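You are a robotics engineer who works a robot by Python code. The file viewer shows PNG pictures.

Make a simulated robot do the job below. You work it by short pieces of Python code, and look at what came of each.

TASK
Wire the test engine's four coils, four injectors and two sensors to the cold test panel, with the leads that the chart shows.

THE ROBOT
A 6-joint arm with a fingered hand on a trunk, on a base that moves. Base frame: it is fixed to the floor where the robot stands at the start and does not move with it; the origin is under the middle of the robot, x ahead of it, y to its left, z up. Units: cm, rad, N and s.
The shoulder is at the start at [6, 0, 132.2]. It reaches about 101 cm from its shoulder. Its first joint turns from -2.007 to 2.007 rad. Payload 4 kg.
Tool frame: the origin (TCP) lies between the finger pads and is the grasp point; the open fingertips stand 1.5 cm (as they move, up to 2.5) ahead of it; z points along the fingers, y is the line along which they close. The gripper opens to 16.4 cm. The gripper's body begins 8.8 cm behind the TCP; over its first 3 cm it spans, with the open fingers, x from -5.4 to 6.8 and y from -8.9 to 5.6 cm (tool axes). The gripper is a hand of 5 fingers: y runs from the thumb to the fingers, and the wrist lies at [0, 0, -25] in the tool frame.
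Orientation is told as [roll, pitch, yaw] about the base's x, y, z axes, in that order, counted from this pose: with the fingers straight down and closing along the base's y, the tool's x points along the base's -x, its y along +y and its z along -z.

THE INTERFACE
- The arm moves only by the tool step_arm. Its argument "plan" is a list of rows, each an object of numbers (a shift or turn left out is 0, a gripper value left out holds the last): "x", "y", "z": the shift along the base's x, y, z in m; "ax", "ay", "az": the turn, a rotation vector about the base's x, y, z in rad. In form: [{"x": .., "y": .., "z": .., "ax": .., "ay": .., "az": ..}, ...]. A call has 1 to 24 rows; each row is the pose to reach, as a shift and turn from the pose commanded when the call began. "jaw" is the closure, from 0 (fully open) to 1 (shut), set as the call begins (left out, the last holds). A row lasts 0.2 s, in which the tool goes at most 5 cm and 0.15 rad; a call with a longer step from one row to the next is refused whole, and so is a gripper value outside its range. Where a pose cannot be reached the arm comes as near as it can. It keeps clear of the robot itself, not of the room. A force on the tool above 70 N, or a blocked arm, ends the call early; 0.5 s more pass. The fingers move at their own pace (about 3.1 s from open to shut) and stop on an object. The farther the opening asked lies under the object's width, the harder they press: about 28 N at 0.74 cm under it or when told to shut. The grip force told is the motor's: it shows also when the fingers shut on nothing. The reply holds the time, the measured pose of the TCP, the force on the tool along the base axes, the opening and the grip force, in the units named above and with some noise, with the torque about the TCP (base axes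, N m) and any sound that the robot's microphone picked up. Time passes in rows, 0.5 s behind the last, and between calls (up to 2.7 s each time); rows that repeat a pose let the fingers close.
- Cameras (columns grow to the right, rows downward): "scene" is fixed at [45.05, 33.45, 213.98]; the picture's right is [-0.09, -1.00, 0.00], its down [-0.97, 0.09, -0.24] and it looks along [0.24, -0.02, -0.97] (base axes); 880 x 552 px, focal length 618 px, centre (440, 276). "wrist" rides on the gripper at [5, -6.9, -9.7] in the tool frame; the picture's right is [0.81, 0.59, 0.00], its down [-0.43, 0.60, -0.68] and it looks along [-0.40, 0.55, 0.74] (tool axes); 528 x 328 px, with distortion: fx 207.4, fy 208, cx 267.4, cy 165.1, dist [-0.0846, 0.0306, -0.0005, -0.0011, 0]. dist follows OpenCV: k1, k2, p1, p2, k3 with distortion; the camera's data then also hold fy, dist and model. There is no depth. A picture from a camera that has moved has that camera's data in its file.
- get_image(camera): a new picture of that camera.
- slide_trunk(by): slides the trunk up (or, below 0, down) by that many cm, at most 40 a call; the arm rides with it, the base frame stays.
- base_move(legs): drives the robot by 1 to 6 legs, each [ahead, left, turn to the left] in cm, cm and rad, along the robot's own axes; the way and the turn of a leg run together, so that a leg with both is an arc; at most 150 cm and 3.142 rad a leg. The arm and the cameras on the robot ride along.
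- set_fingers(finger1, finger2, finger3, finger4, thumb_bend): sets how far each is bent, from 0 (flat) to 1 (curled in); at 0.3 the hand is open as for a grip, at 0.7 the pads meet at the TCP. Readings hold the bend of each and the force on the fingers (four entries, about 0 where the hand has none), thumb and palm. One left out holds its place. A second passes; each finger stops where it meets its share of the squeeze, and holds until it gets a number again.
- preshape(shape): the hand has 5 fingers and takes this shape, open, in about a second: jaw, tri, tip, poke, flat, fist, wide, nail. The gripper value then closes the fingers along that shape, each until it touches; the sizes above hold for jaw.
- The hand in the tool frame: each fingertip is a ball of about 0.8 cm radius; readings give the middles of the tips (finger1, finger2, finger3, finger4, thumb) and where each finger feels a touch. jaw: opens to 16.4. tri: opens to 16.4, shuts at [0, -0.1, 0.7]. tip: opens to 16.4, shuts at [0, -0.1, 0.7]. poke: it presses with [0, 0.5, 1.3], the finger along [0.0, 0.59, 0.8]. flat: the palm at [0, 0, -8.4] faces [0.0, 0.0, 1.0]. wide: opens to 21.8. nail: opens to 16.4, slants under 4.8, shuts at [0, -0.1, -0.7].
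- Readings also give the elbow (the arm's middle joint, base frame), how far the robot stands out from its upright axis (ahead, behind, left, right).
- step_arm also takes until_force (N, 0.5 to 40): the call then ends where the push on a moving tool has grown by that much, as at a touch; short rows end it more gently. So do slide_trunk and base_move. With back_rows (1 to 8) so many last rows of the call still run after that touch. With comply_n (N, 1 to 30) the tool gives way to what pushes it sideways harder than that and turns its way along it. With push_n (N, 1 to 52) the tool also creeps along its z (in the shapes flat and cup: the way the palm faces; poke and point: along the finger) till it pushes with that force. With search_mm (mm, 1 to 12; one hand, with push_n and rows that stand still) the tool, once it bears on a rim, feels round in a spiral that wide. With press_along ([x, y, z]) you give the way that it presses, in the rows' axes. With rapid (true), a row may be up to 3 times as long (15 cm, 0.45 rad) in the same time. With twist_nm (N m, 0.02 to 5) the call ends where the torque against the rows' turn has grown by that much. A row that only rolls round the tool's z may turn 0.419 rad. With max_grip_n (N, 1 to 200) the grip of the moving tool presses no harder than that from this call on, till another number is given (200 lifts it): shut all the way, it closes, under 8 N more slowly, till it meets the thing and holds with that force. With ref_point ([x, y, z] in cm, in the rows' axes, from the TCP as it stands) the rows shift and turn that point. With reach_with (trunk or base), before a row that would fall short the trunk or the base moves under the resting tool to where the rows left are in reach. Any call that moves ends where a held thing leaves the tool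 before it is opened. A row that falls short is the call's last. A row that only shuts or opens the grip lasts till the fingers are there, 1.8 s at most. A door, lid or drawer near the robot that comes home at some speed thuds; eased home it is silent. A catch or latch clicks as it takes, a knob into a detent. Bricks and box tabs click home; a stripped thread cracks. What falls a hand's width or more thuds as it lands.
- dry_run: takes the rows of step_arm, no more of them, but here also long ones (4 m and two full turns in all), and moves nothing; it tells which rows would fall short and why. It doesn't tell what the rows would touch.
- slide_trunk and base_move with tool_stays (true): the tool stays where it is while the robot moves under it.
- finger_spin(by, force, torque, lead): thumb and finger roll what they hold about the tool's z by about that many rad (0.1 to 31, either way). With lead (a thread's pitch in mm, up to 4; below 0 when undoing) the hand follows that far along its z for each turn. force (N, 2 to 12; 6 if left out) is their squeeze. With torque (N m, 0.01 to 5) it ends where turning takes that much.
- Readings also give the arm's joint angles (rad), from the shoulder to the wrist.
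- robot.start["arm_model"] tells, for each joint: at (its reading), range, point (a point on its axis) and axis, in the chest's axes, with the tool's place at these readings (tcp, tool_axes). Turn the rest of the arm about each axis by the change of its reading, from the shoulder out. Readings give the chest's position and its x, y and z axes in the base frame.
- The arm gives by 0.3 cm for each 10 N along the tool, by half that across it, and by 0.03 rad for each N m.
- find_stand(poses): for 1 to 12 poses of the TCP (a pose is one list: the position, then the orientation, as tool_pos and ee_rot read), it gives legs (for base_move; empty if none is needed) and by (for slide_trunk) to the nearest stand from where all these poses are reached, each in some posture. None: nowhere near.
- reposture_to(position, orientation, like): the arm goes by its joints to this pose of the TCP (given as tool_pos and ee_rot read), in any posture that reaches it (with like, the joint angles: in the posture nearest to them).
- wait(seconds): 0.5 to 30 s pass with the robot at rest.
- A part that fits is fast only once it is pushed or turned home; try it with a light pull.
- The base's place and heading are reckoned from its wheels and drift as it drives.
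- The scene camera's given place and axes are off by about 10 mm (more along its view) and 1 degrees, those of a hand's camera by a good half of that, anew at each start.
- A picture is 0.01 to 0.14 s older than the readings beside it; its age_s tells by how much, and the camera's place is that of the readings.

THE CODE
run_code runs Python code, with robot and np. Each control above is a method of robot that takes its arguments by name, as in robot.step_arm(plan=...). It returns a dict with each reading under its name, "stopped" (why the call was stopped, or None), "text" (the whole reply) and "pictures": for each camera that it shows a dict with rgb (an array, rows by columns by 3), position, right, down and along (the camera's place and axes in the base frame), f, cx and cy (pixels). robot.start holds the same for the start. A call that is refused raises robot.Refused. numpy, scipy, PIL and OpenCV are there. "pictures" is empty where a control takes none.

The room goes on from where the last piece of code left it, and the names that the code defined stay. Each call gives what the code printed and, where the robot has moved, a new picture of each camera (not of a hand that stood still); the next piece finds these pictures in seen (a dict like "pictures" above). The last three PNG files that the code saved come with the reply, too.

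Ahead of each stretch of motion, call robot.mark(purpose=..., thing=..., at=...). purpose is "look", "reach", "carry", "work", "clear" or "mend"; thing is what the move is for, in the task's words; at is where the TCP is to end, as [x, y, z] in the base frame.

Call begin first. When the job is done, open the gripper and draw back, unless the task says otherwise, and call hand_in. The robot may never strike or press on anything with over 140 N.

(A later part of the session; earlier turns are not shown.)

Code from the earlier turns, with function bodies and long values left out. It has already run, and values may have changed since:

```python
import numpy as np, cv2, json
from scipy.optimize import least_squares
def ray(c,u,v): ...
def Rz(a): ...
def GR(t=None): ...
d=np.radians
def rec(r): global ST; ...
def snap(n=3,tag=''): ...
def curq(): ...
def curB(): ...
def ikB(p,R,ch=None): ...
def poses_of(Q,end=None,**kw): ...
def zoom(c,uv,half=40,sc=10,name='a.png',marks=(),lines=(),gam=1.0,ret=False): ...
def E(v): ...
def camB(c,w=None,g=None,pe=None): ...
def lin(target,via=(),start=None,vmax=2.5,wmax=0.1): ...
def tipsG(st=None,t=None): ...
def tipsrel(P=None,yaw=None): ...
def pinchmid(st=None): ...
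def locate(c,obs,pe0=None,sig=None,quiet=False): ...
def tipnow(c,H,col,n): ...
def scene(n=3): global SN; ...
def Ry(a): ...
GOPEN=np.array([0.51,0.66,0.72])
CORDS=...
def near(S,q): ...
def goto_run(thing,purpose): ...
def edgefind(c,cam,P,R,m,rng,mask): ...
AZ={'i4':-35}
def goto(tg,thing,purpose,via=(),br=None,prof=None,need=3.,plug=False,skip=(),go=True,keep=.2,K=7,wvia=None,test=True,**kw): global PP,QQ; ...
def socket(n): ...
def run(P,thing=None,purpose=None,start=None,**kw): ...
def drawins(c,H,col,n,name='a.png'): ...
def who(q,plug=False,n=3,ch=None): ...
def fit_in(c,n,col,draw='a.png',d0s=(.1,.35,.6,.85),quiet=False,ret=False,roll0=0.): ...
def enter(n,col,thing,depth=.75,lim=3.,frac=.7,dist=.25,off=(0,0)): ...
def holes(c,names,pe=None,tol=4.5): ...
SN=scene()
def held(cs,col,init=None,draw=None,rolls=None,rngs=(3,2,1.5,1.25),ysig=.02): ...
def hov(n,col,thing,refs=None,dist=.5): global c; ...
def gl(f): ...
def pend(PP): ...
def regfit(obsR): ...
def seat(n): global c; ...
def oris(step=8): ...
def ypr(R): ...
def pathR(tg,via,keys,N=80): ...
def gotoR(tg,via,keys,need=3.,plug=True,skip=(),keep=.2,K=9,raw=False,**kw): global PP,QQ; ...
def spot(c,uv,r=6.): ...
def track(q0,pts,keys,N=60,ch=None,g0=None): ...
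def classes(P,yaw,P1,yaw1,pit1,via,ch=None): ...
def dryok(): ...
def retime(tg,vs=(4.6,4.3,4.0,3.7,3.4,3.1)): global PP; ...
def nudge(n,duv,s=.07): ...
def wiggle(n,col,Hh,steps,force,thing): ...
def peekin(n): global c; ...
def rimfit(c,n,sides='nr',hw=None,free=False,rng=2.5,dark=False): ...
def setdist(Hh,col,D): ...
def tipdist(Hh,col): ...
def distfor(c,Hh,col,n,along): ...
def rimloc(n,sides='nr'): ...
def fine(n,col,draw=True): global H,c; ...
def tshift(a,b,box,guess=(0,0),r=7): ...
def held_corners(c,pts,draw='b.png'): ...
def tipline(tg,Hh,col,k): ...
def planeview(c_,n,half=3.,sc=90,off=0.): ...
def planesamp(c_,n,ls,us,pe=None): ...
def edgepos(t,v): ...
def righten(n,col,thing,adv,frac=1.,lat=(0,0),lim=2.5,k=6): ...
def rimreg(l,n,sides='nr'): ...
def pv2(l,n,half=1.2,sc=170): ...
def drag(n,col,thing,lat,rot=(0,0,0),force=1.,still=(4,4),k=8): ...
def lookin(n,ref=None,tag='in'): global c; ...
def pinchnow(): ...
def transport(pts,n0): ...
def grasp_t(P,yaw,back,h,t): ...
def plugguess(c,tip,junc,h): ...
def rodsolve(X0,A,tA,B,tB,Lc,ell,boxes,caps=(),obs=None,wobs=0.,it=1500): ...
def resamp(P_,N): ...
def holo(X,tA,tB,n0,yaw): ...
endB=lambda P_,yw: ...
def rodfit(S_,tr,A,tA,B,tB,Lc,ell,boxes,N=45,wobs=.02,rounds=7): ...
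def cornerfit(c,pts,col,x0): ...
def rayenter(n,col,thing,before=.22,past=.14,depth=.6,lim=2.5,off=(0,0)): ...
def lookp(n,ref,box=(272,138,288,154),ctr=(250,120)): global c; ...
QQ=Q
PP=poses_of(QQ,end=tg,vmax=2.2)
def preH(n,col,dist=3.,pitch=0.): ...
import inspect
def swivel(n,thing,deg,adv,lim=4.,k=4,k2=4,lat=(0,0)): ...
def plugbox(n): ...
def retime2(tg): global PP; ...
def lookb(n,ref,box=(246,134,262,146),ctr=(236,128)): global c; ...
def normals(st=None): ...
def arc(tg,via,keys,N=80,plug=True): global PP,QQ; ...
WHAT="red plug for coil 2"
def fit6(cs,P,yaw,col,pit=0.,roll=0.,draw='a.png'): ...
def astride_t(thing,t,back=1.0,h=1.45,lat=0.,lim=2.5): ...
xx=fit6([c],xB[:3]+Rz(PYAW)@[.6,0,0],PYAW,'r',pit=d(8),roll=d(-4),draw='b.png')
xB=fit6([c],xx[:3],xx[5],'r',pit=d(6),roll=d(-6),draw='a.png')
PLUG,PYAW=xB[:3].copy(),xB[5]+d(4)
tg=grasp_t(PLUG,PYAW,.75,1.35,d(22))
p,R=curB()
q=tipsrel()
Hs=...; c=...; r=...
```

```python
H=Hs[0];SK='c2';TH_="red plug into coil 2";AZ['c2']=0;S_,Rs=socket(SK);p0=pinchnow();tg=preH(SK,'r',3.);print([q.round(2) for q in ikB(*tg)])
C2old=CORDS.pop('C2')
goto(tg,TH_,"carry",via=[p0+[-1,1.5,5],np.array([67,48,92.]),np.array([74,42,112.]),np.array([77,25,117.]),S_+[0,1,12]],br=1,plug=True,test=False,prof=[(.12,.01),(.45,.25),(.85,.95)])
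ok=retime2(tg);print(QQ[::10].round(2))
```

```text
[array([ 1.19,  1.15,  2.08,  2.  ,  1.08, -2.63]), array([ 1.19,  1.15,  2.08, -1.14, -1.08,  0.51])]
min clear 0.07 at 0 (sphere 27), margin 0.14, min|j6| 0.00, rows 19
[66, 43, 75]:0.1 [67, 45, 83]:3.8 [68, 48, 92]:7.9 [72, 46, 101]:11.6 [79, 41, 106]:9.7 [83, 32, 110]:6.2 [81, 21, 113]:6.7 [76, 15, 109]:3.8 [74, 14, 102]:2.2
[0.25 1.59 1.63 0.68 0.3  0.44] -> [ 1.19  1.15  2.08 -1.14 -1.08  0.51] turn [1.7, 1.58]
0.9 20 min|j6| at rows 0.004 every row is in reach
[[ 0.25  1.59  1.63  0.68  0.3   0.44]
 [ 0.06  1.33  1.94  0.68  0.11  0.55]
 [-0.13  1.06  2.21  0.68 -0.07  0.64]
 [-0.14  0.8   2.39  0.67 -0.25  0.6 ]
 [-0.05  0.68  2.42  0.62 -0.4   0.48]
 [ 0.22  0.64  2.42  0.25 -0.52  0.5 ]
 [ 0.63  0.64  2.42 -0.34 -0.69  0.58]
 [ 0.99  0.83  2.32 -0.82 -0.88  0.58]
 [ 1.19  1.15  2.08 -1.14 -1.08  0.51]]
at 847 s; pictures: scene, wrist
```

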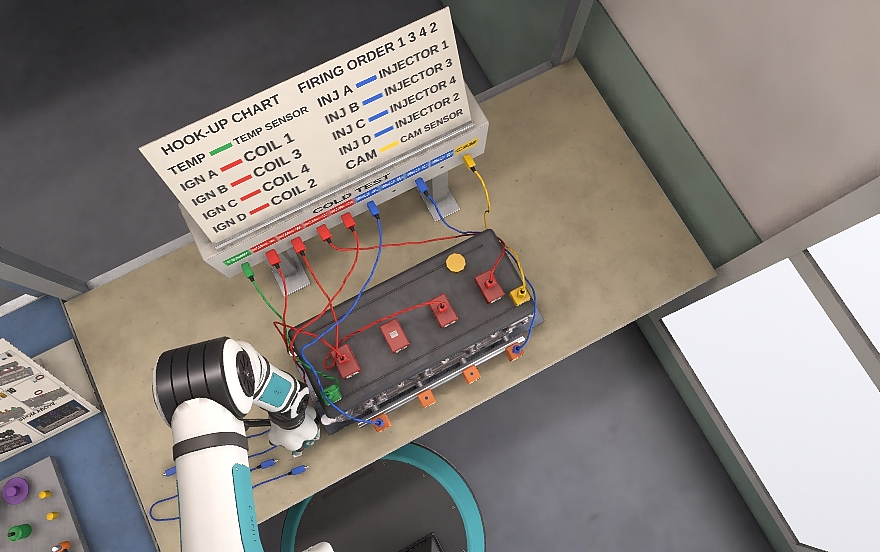

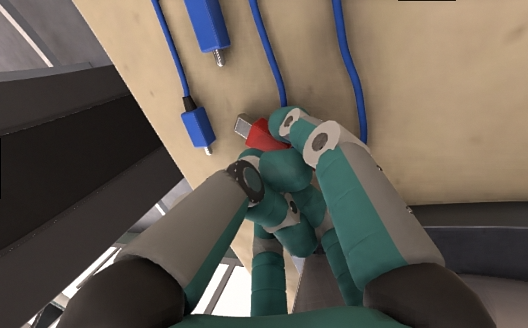

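```python
def retime3(tg):
    global PP
    best=None
    for v in (4.2,4.05,3.9,3.75,3.6,3.45,3.3):
        for w in (.135,.128):
            P=poses_of(QQ,end=tg,vmax=v,wmax=w);j=min(abs(near(ikB(*p),QQ[min(80,int(i*80/len(P)))])[4]) for i,p in enumerate(P))
            if best is None or min(j,.03)-len(P)*1e-3>best[0]: best=(min(j,.03)-len(P)*1e-3,j,P)
    PP=best[2];t=dryok();print(len(PP),'rows, min|j6| %.3f'%best[1],t[:110]);return t.startswith('every row') and best[1]>.012
if retime3(tg):
    goto_run(TH_,"carry")
    c=snap(4,'pre '+SK);mid=pinchmid(c['st']);Hs=[held(c,'r',(mid+GR()@Ry(d(a))@[.46,0,-.36],GR()@Ry(d(a))),draw=n,ysig=.06) for a,n in((-8,'a.png'),(-22,'b.png'))]
    scene();zoom(SN,(330,340),(130,130),4,'c.png')
```

```text
22 rows, min|j6| 0.032 every row is in reach
at [ 1.18  1.15  2.09 -1.13 -1.08  0.5 ] off [ 0.13  0.24 -0.28] fingers 4.5 4.6 []
held: centre [ 0.5   0.2  -0.41] roll,pitch,yaw [-1.6 -5.2 -0.1] tip [ 3.09  0.2  -0.17] score 49
held: centre [ 0.5   0.2  -0.41] roll,pitch,yaw [-1.6 -5.2 -0.1] tip [ 3.09  0.2  -0.17] score 48
at 853 s; pictures: scene, wrist, a.png, b.png, c.png
```

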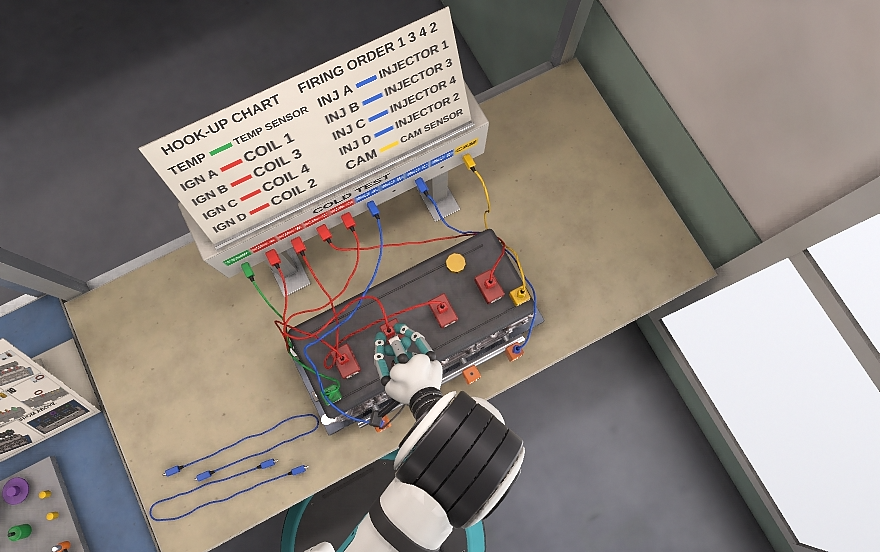

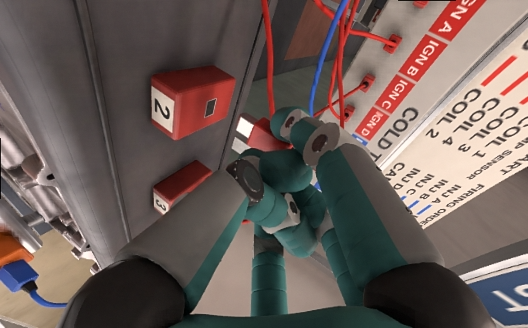

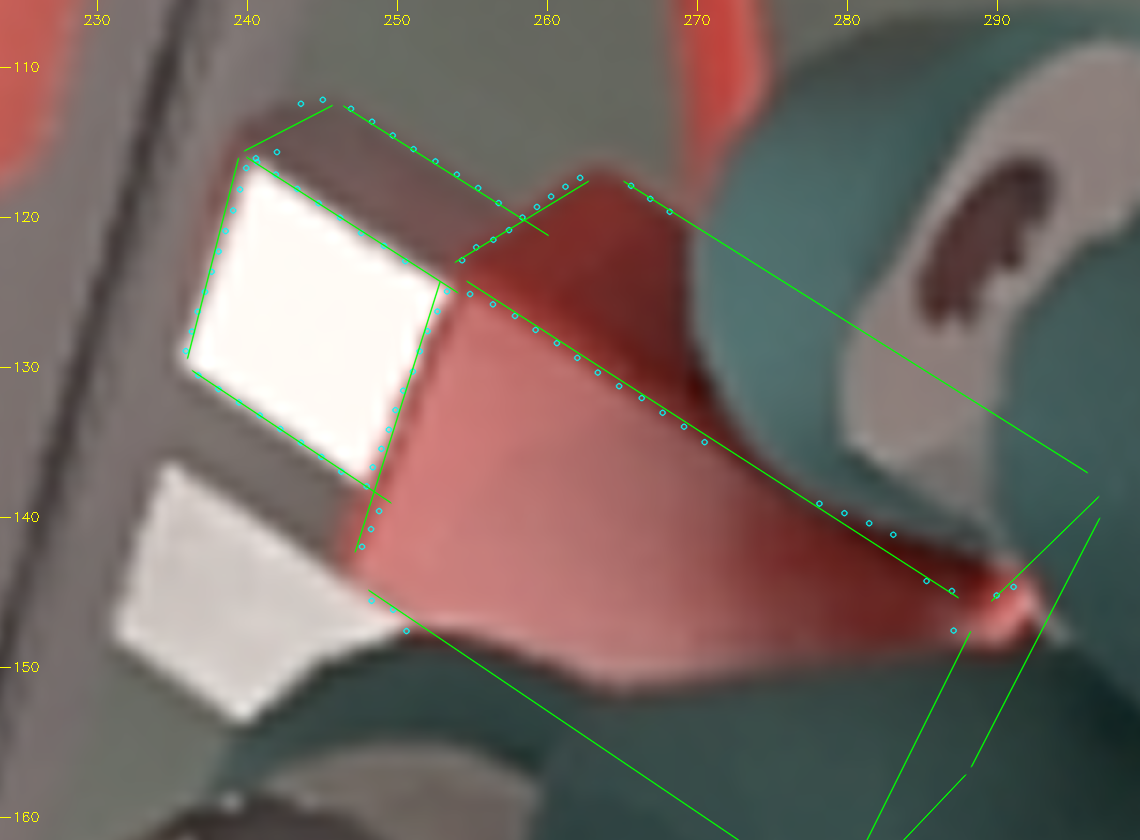

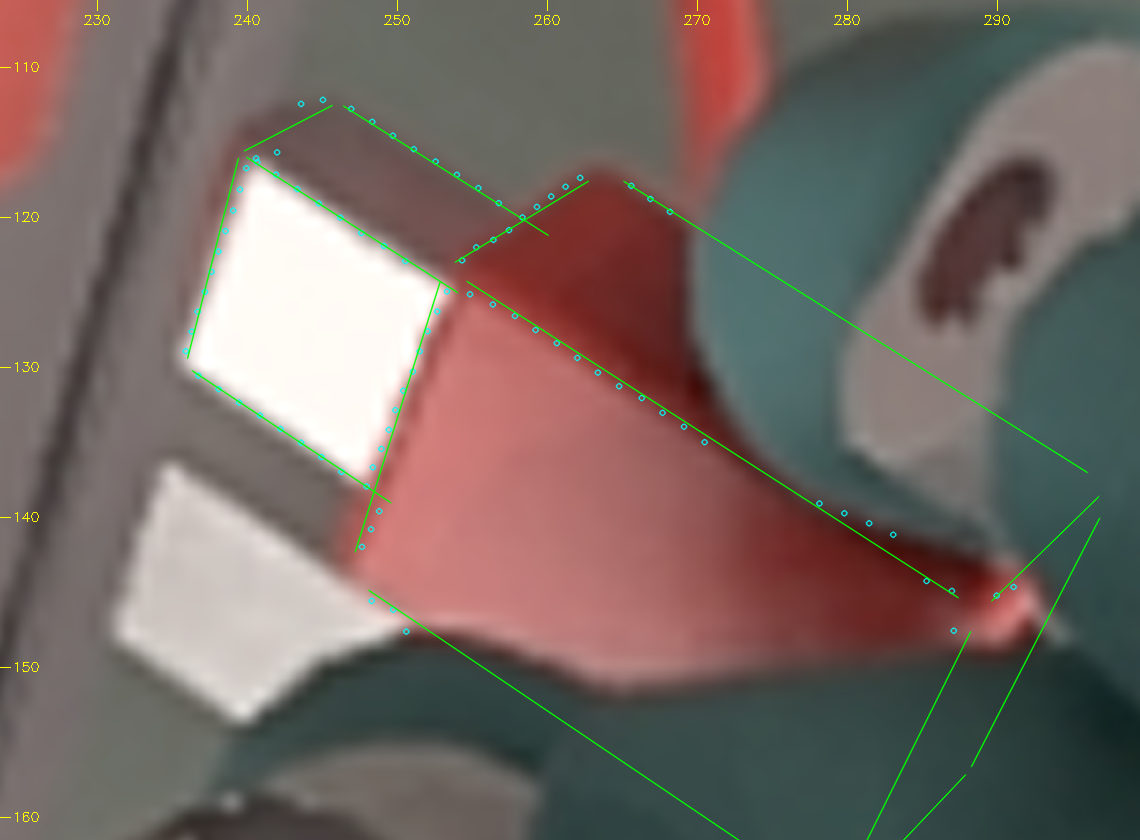

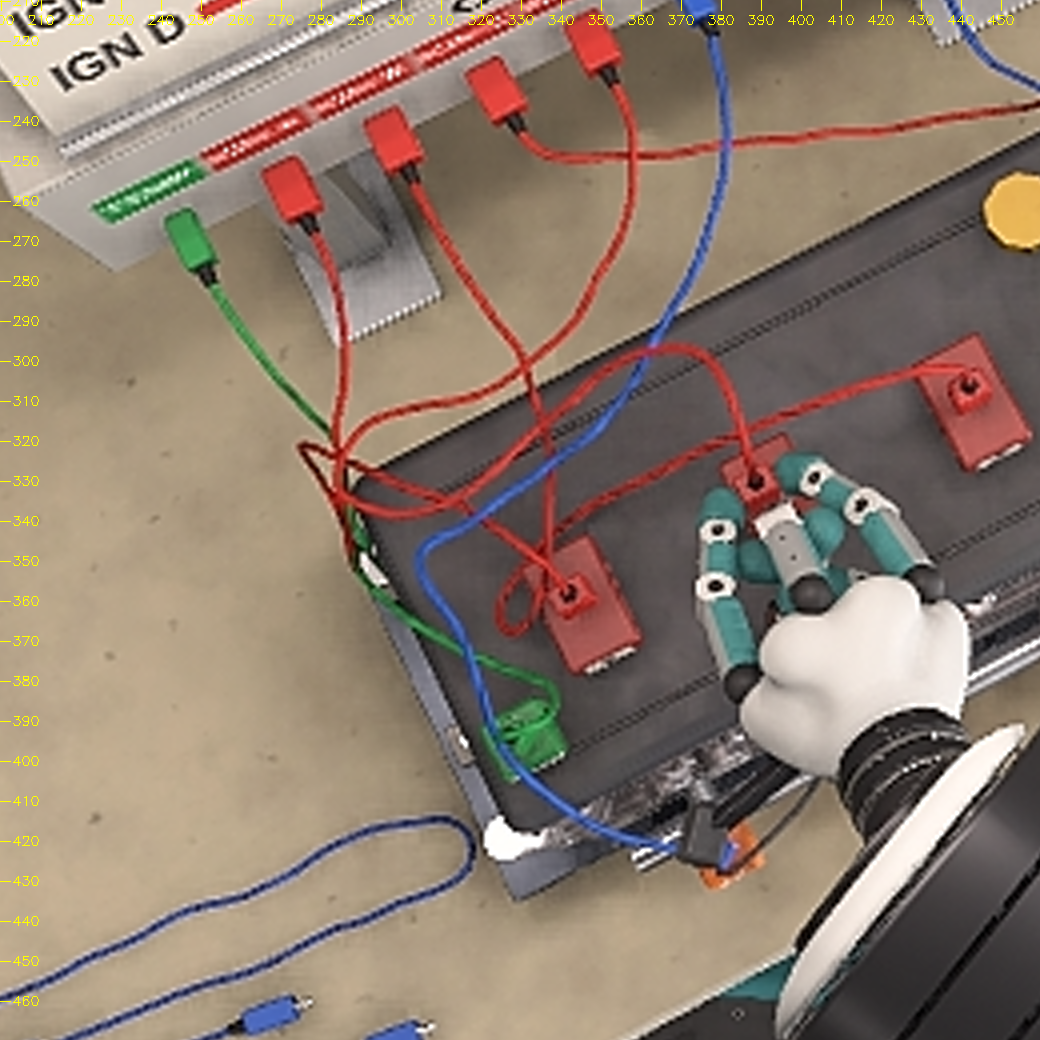

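```python
H=Hs[0];ob_=holes(c,['c2'],tol=7);locate(c,ob_);tipnow(c,H,'r',SK);drawins(c,H,'r',SK,'c.png')
hov(SK,'r',TH_,dist=.6)
H=held(c,'r',H,draw='b.png',ysig=.06);tipnow(c,H,'r',SK);drawins(c,H,'r',SK)
```

```text
c2 [209.7 107.3] pred [208.8 106.4] area 100 
pose error [-0.03  0.04 -0.08] [0.01 0.01 0.  ] res [-0. -0.]
tip in socket frame (along,left,up) [-2.73 -0.34 -0.19] roll,pitch,yaw [-2.9  1.3  0.9]
c2 [235.6 115.9] pred [235.9 114.6] area 152 
tip in socket frame (along,left,up) [-0.63  0.08  0.09] roll,pitch,yaw [-0.2  0.1  0.1]
fingers [4.6, 0.1, 4.5, 0.0]
held: centre [ 0.53  0.2  -0.42] roll,pitch,yaw [-1.  -4.9 -0.6] tip [ 3.12  0.17 -0.2 ] score 51
tip in socket frame (along,left,up) [-0.62  0.07  0.08] roll,pitch,yaw [ 0.4  0.4 -0.3]
at 854 s; pictures: scene, wrist, c.png, b.png, a.png
```

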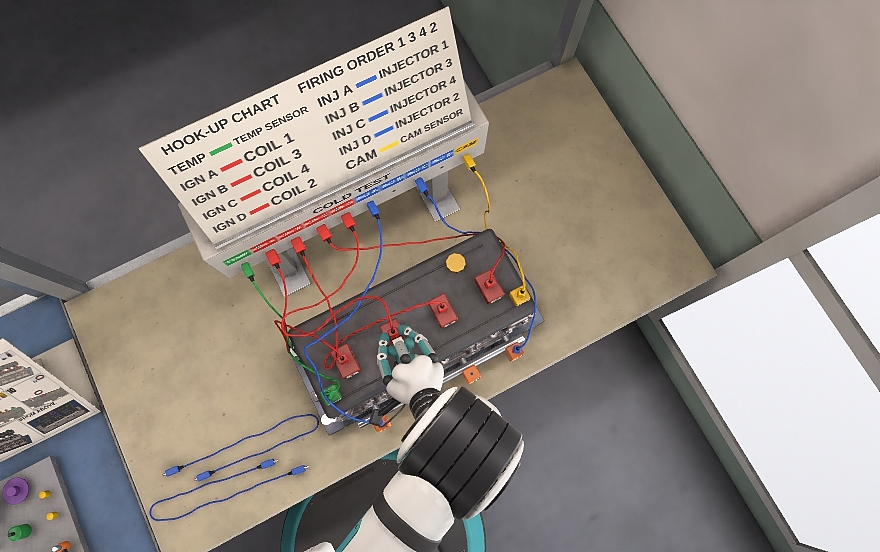

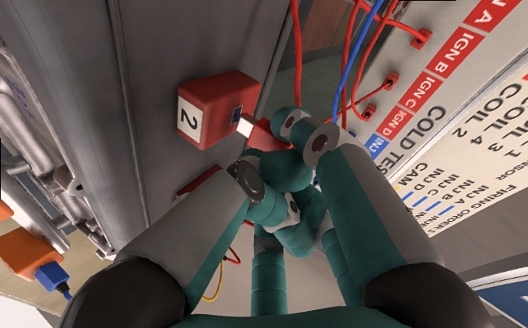

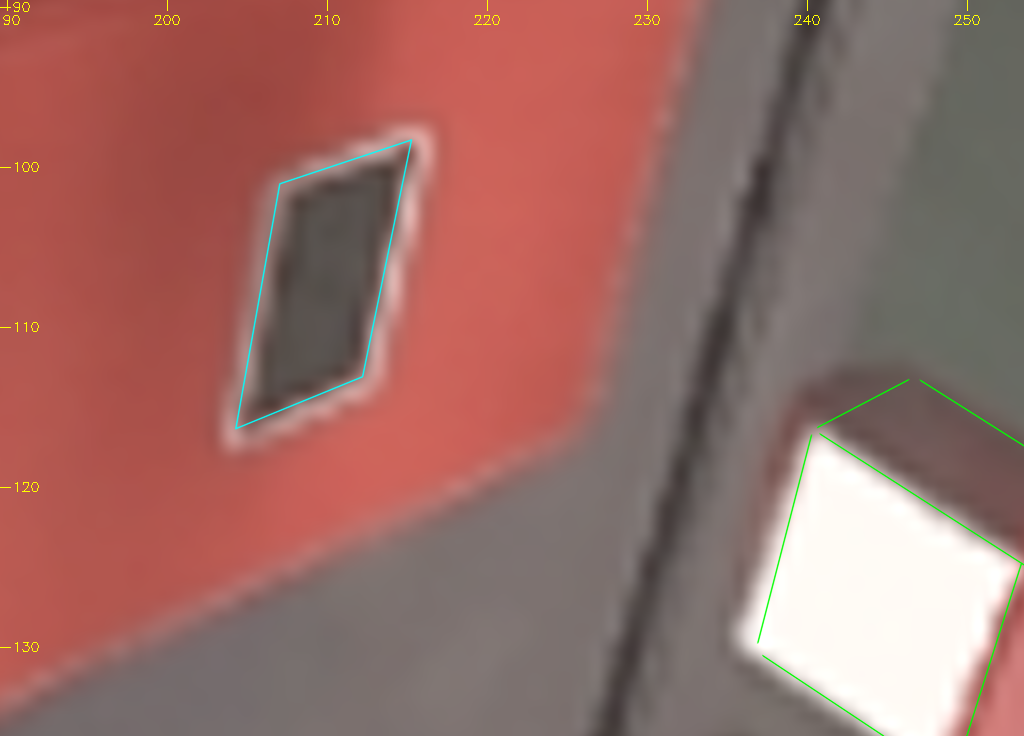

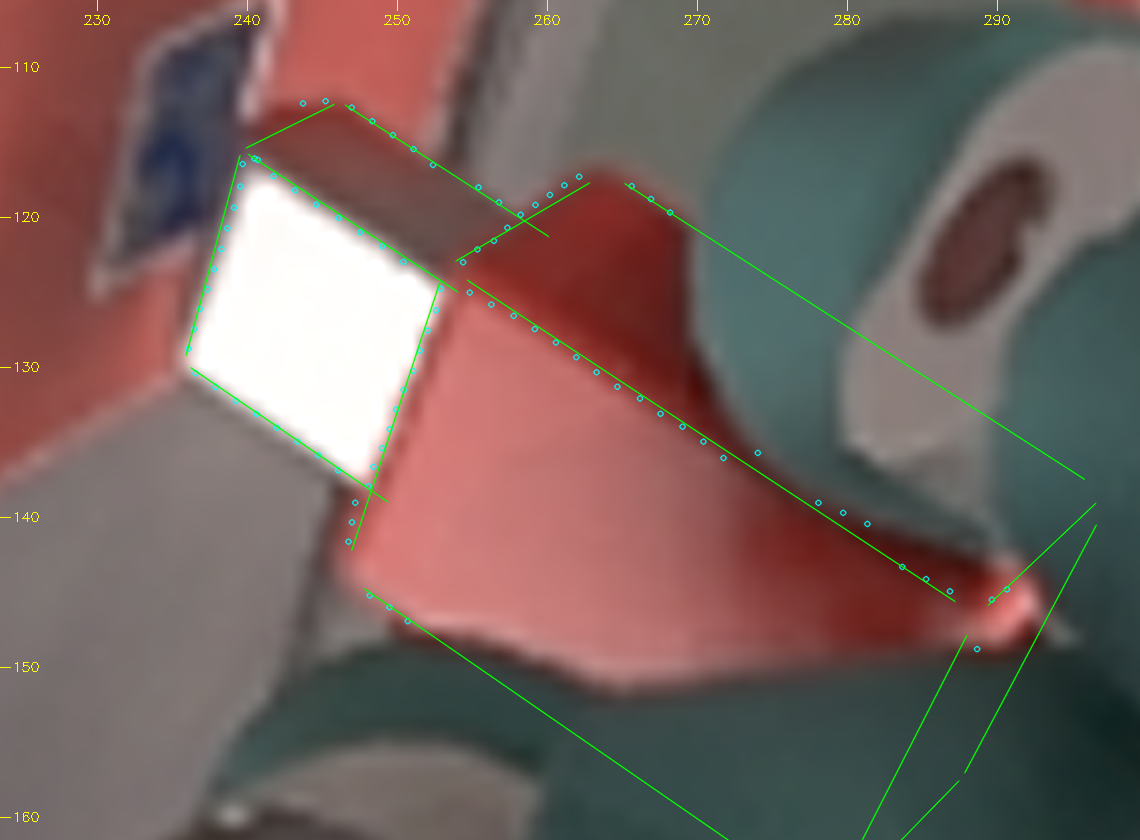

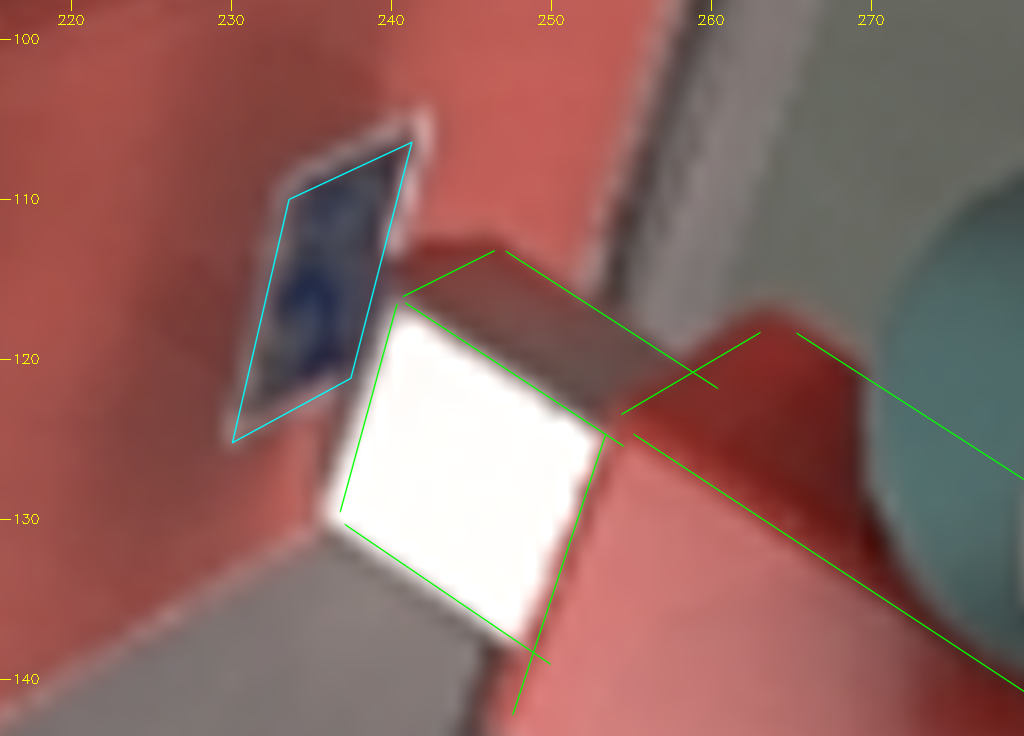

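```python
nudge(SK,(0.05,-1.1));tipnow(c,H,'r',SK);drawins(c,H,'r',SK,'c.png');cfree=c
enter(SK,'r',TH_,depth=.7,lim=2.2,off=(.02,.04))
lookp(SK,cfree,box=(276,138,292,152),ctr=(244,122))
```

```text
tip in socket frame (along,left,up) [-0.65  0.13  0.1 ] roll,pitch,yaw [ 0.4  0.4 -0.3]
to target [0.44 0.08 0.16] force [-1.6  0.4  0.4] fingers [4.8, 4.8] stopped in row 6: the force on the tool 
tip in socket frame (along,left,up) [0.15 0.13 0.19] roll,pitch,yaw [ 0.4  0.4 -0.3]
tail shift (array([1.5 , 0.33]), 0.94)
at 856 s; pictures: scene, wrist, c.png, a.png
```

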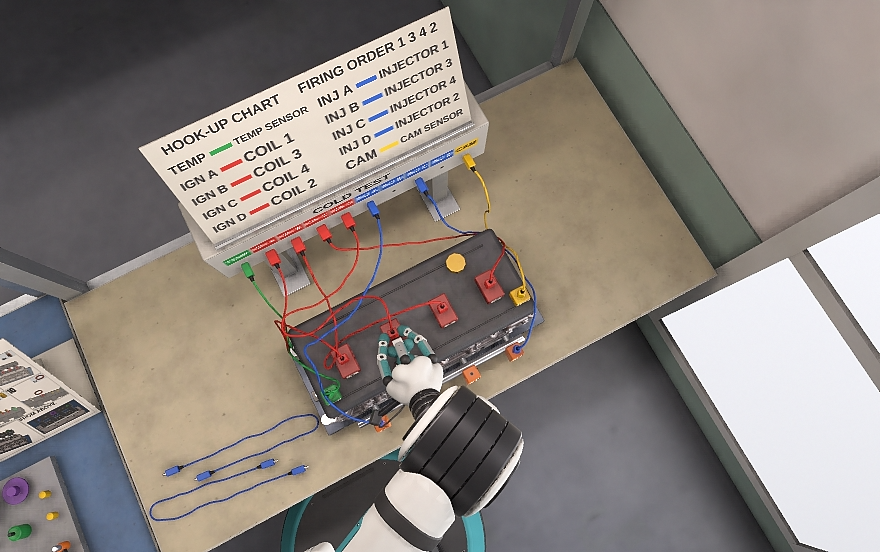

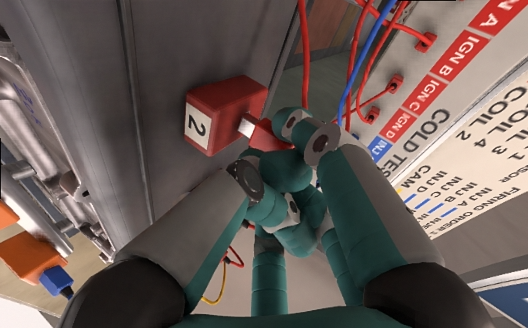

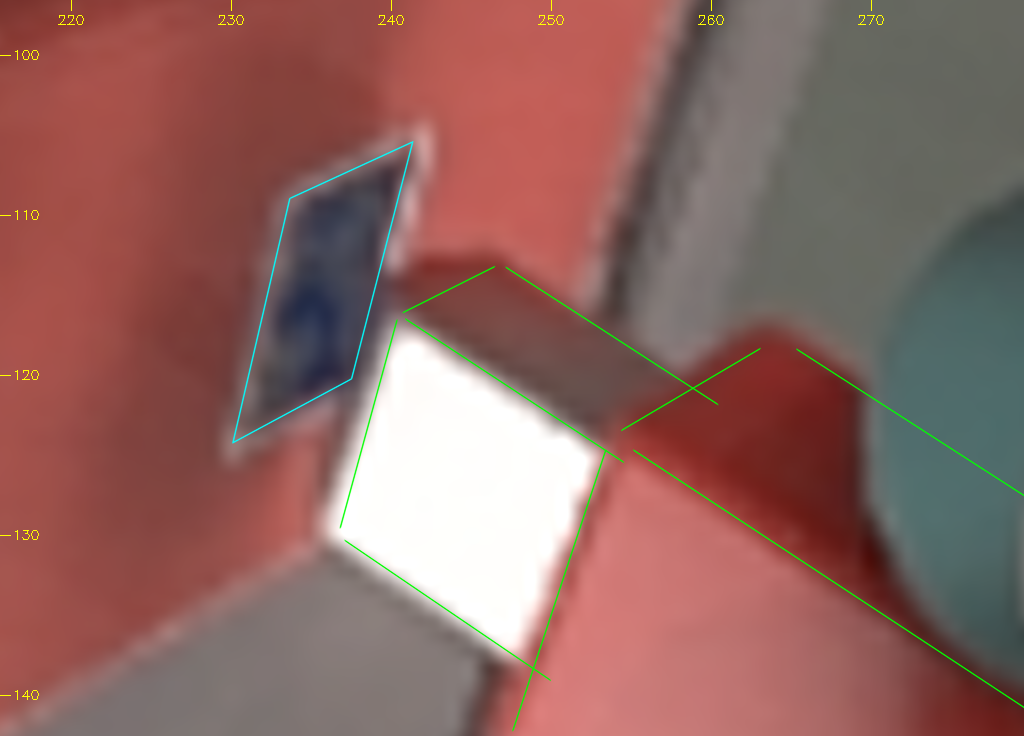

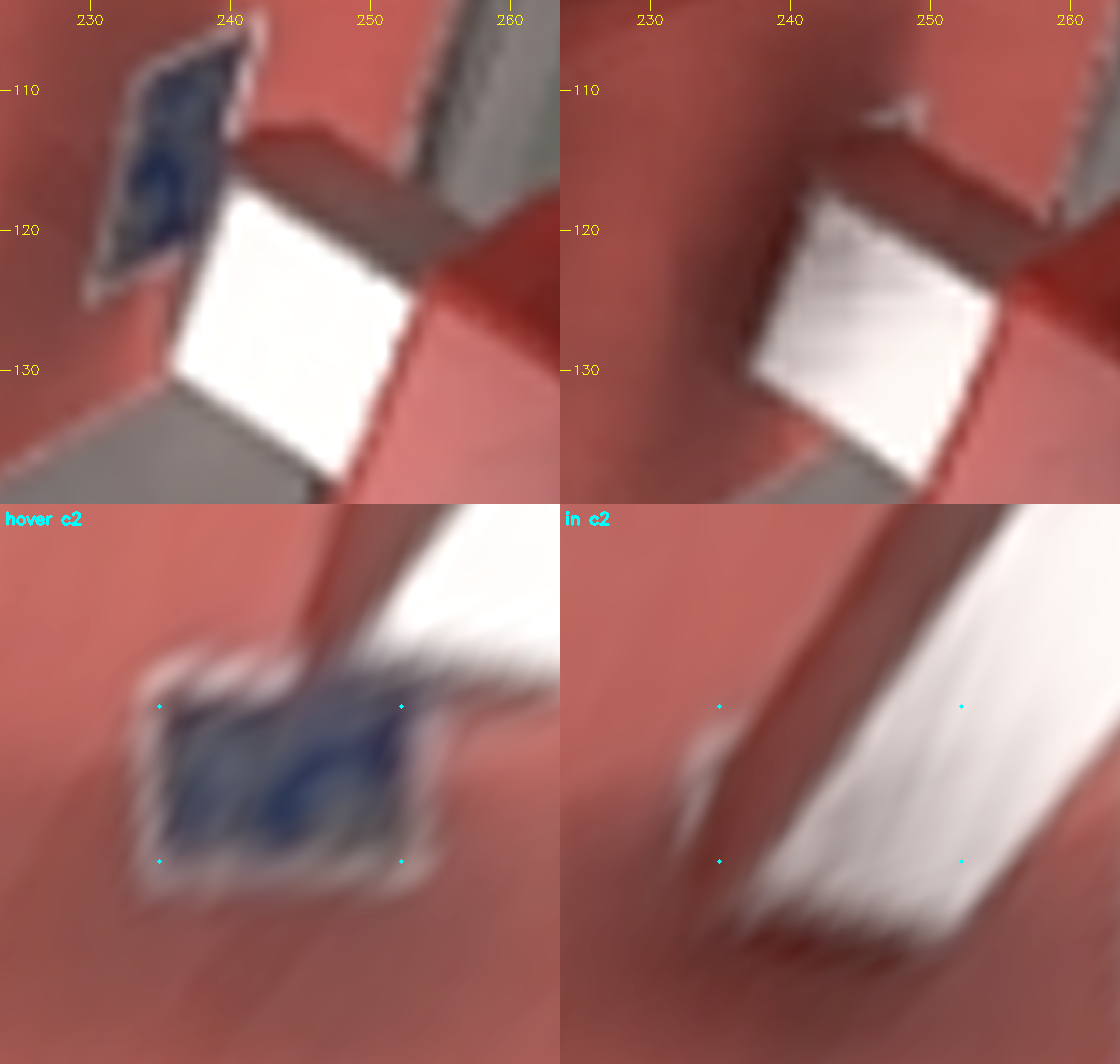

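```python
r=drag(SK,'r',TH_,(-.2,-.36),force=1.,still=(2,3),k=6)
lookp(SK,cfree,box=(276,138,292,152),ctr=(244,122));x=fit_in(c,SK,'r',draw='b.png',d0s=(0.,.15,.3))
```

```text
tip moved [-0.01 -0.1  -0.52] force [-1.5  0.5 -0.7] fingers [4.7, 5.0] ['mean force: [-0.21, -0.35, 1.01]']
tip in socket frame (along,left,up) [ 0.13 -0.01 -0.33] roll,pitch,yaw [ 0.4  0.5 -0.3]
tail shift (array([1.67, 0.33]), 0.93)
in c2 depth -0.01 roll,pitch,yaw [-1.  -4.9  2.7] off [-0.03 -0.01] pinch on plug [-0.38 -0.03  0.33] score 25
at 859 s; pictures: scene, wrist, a.png, b.png
```

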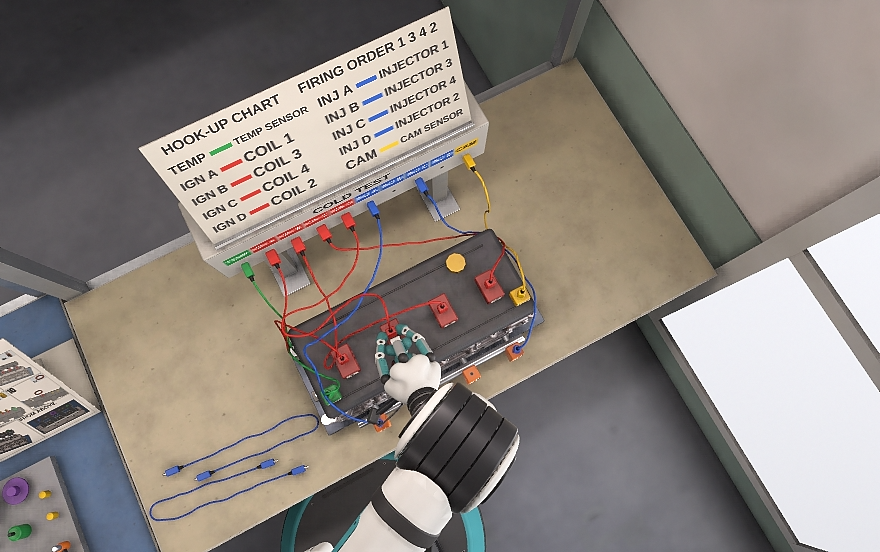

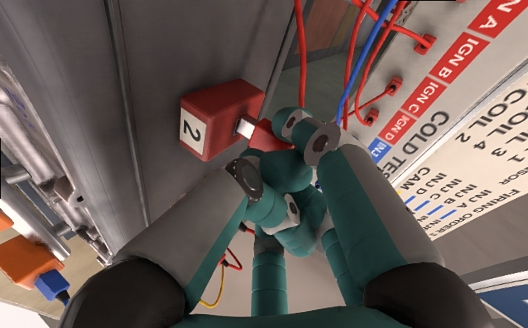

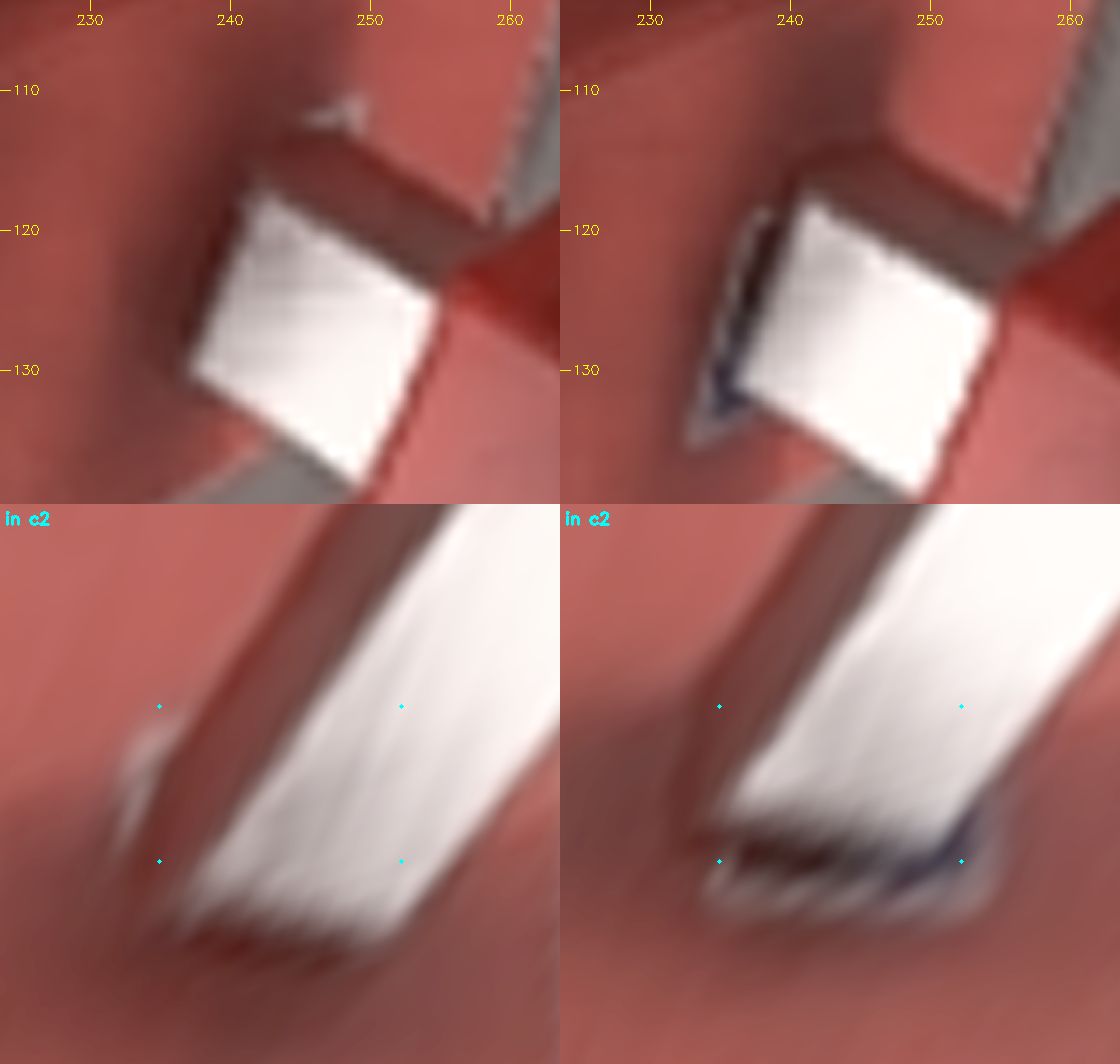

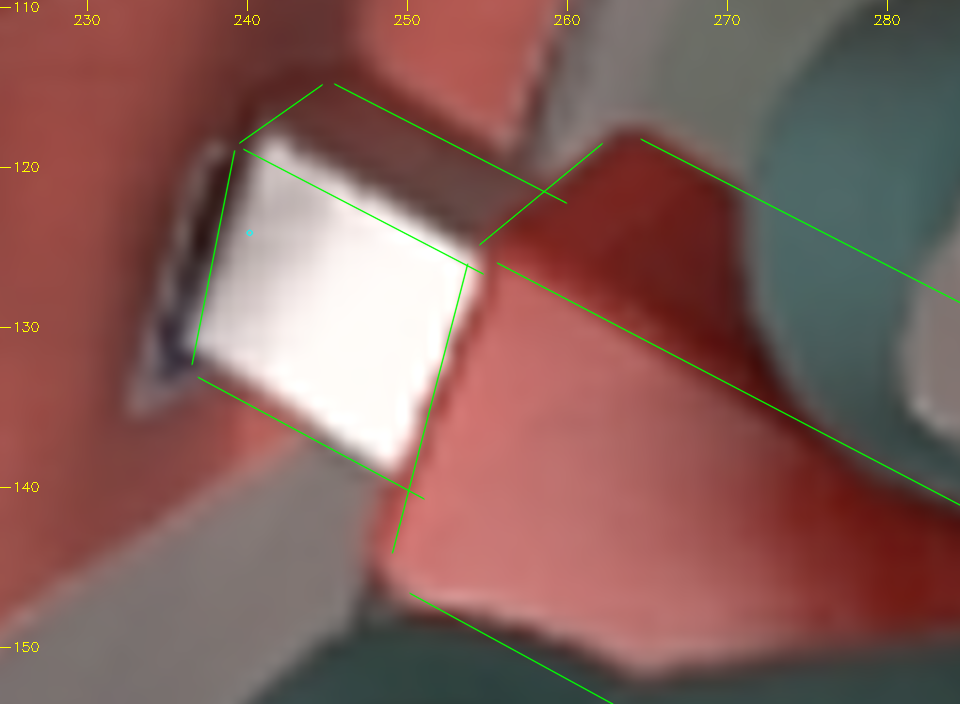

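```python
zoom(cfree,(264,132),(36,26),16,'a.png',gam=.8)
zoom(c,(262,132),(36,26),16,'b.png',gam=.8)
Hx=held(cfree,'r',H,ysig=.3,rolls=(-8,-4,0,4,8))
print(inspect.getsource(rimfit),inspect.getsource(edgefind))
```

```text
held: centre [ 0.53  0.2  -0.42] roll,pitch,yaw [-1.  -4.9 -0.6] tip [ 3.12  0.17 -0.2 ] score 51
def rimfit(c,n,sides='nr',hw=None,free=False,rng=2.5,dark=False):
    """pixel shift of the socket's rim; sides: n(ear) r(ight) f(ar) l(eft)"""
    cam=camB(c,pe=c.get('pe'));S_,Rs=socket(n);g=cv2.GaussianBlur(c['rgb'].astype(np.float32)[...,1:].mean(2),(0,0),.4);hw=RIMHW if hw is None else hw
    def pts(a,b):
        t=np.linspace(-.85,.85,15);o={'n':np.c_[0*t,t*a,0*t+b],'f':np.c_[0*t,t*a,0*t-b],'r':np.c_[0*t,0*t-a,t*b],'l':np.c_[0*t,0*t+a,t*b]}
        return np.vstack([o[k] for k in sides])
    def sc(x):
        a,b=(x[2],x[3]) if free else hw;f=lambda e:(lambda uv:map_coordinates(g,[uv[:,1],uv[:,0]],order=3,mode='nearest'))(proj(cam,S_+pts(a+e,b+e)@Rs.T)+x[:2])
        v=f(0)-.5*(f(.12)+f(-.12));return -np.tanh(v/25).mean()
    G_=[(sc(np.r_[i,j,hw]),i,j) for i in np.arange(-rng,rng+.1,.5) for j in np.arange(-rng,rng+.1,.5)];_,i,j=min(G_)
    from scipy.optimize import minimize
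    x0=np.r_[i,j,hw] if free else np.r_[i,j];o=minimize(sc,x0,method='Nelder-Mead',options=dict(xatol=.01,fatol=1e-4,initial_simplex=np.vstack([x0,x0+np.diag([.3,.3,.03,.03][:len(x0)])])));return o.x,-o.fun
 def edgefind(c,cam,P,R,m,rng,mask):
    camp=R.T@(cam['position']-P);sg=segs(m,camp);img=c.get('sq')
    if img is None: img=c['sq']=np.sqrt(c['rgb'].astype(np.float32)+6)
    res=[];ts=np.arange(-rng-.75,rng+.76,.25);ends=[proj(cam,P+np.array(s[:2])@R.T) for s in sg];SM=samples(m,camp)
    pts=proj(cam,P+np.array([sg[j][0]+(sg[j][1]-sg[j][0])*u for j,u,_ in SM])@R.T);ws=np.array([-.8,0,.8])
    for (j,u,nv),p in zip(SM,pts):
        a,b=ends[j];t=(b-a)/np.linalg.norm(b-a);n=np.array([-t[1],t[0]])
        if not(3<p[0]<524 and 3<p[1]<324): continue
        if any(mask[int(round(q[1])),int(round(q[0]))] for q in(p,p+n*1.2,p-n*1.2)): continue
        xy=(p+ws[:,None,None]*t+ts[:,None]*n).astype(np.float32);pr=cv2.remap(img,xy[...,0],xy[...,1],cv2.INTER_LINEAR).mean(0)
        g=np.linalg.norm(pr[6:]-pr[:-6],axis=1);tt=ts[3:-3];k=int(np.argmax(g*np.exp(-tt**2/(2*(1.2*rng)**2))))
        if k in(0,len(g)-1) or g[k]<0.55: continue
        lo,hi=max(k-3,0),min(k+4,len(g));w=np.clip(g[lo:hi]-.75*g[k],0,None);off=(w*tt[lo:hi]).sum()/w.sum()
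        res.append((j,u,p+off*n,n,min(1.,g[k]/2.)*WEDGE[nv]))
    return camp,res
at 859 s; pictures: a.png, b.png
```

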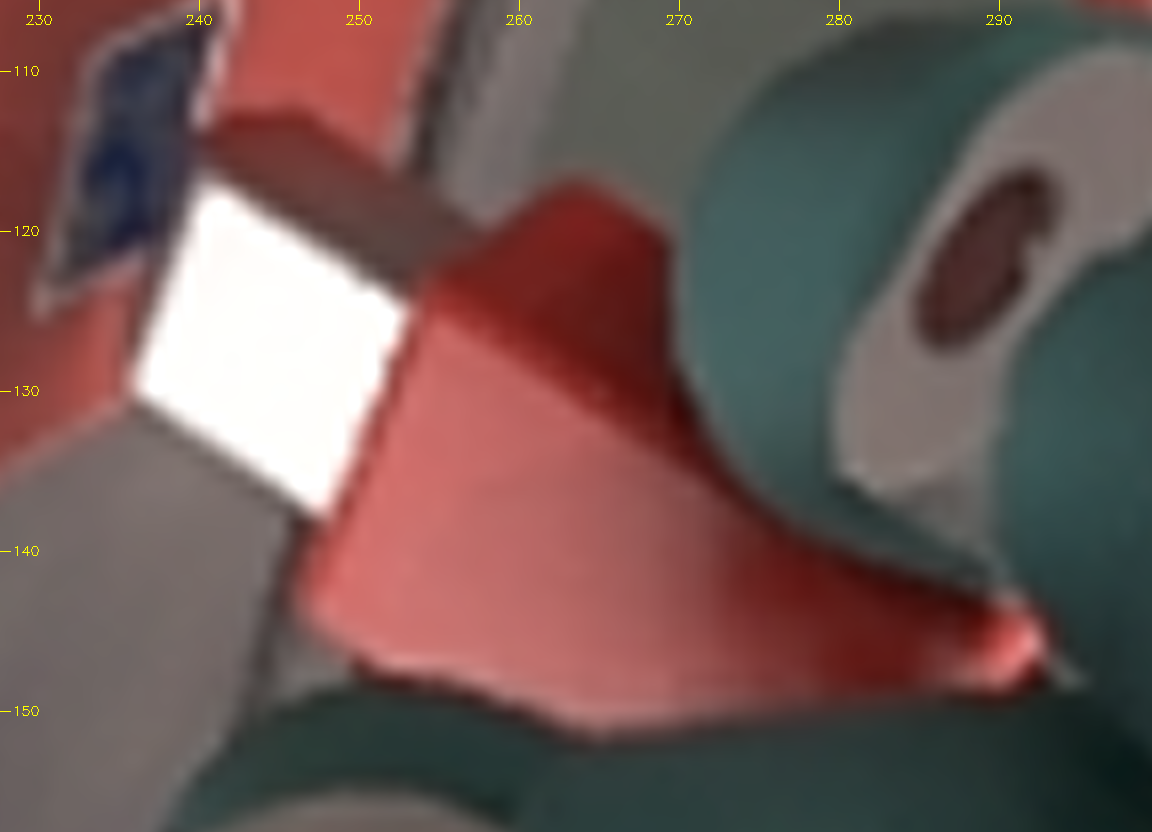

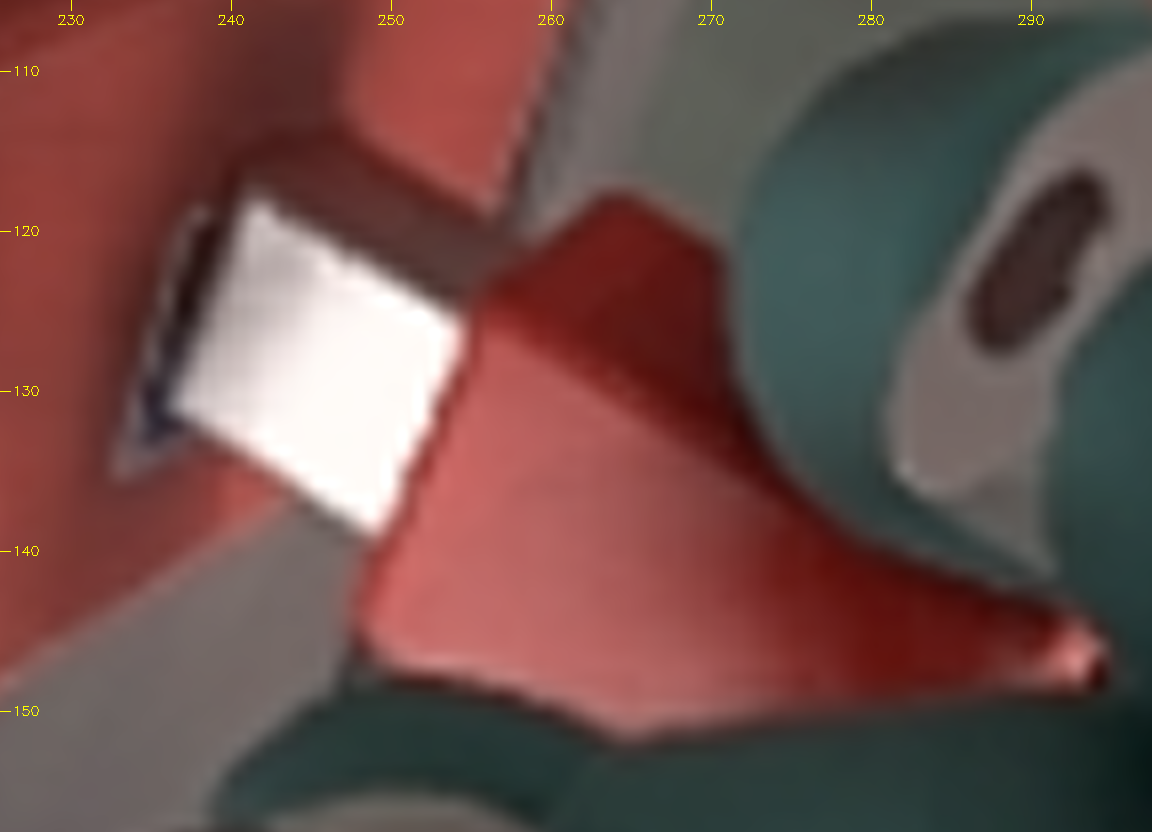

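```python
def fitline(l,a,b,rng=1.6,ch=None):
    a,b=np.array(a,float),np.array(b,float);t=(b-a)/np.linalg.norm(b-a);n=np.array([-t[1],t[0]]);img=l['rgb'].astype(np.float32);ts=np.arange(-rng-.5,rng+.51,.125);pts=[]
    for u in np.linspace(0,1,max(6,int(np.linalg.norm(b-a)*2))):
        p=a+(b-a)*u;xy=(p+ts[:,None]*n).astype(np.float32);pr=cv2.remap(img,xy[None,:,0],xy[None,:,1],cv2.INTER_CUBIC)[0]
        g=np.linalg.norm(pr[8:]-pr[:-8],axis=1);tt=ts[4:-4];w=np.clip(g-.6*g.max(),0,None);pts.append(p+n*(w*tt).sum()/w.sum())
    pts=np.array(pts);m=pts.mean(0);v=np.linalg.svd(pts-m)[2][0];v*=np.sign(v@t);L=np.linalg.norm(b-a)/2;return m-v*L,m+v*L,np.std((pts-m)@[-v[1],v[0]])
def angles(l,n,lines,draw='a.png',ctr=(262,132)):
    cam=camB(l,pe=l.get('pe'));S_,Rs=socket(n);N=[];dr=[]
    for ax,a,b in lines:
        p,q,sd=fitline(l,a,b);nn=np.cross(ray(cam,*p)[1],ray(cam,*q)[1]);N.append((ax,Rs.T@nn/np.linalg.norm(nn),np.linalg.norm(q-p)**1.5/30));dr.append((p,q))
    f=lambda x:np.array([nn@E(x)[:,ax]*w for ax,nn,w in N if ax<3]);o=least_squares(f,np.zeros(3));J=o.jac;sd=np.degrees(np.sqrt(np.diag(np.linalg.inv(J.T@J)))*.03)
    print('roll,pitch,yaw',np.degrees(o.x).round(1),'sd',sd.round(1),'res(deg)',[round(float(np.degrees(nn@E(o.x)[:,ax])),1) for ax,nn,w in N if ax<3],'rim',[round(float(np.degrees(nn[ax-3])),1) for ax,nn,w in N if ax>2])
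    if draw: zoom(l,ctr,(36,26),16,draw,gam=.8,lines=dr)
    return o.x
angles(c,SK,[(1,(240.4,119.5),(236.7,129.5)),(0,(243,118.3),(253,124.3)),(0,(238,132.6),(247.5,138.6)),(1,(254.4,126.5),(249.8,137.5)),(2,(257,123),(262.5,118.3)),(0,(248.5,114.5),(256,119.3)),(0,(266,117.7),(270,120.2)),(4,(237,120),(233.6,132))])
angles(cfree,SK,[(1,(239.6,118),(236,128.5)),(0,(242,117.2),(252,123.5)),(0,(237.5,131.5),(246.5,137.3)),(1,(253,125.8),(248.6,136.8)),(2,(255.5,122),(261.5,117.5)),(0,(247,113),(251.5,116)),(4,(232.6,110),(230,122))],'b.png')
```

```text
roll,pitch,yaw [ 3.5 -7.  -3.1] sd [4.  1.8 1.4] res(deg) [-0.4, -1.2, 1.2, 0.2, -0.3, 0.1, 0.9] rim [-0.5]
roll,pitch,yaw [-0.7 -5.  -4. ] sd [3.7 1.7 1.4] res(deg) [-0.3, -0.1, 0.0, 0.3, -0.1, 1.2] rim [-0.6]
at 859 s; pictures: a.png, b.png
```

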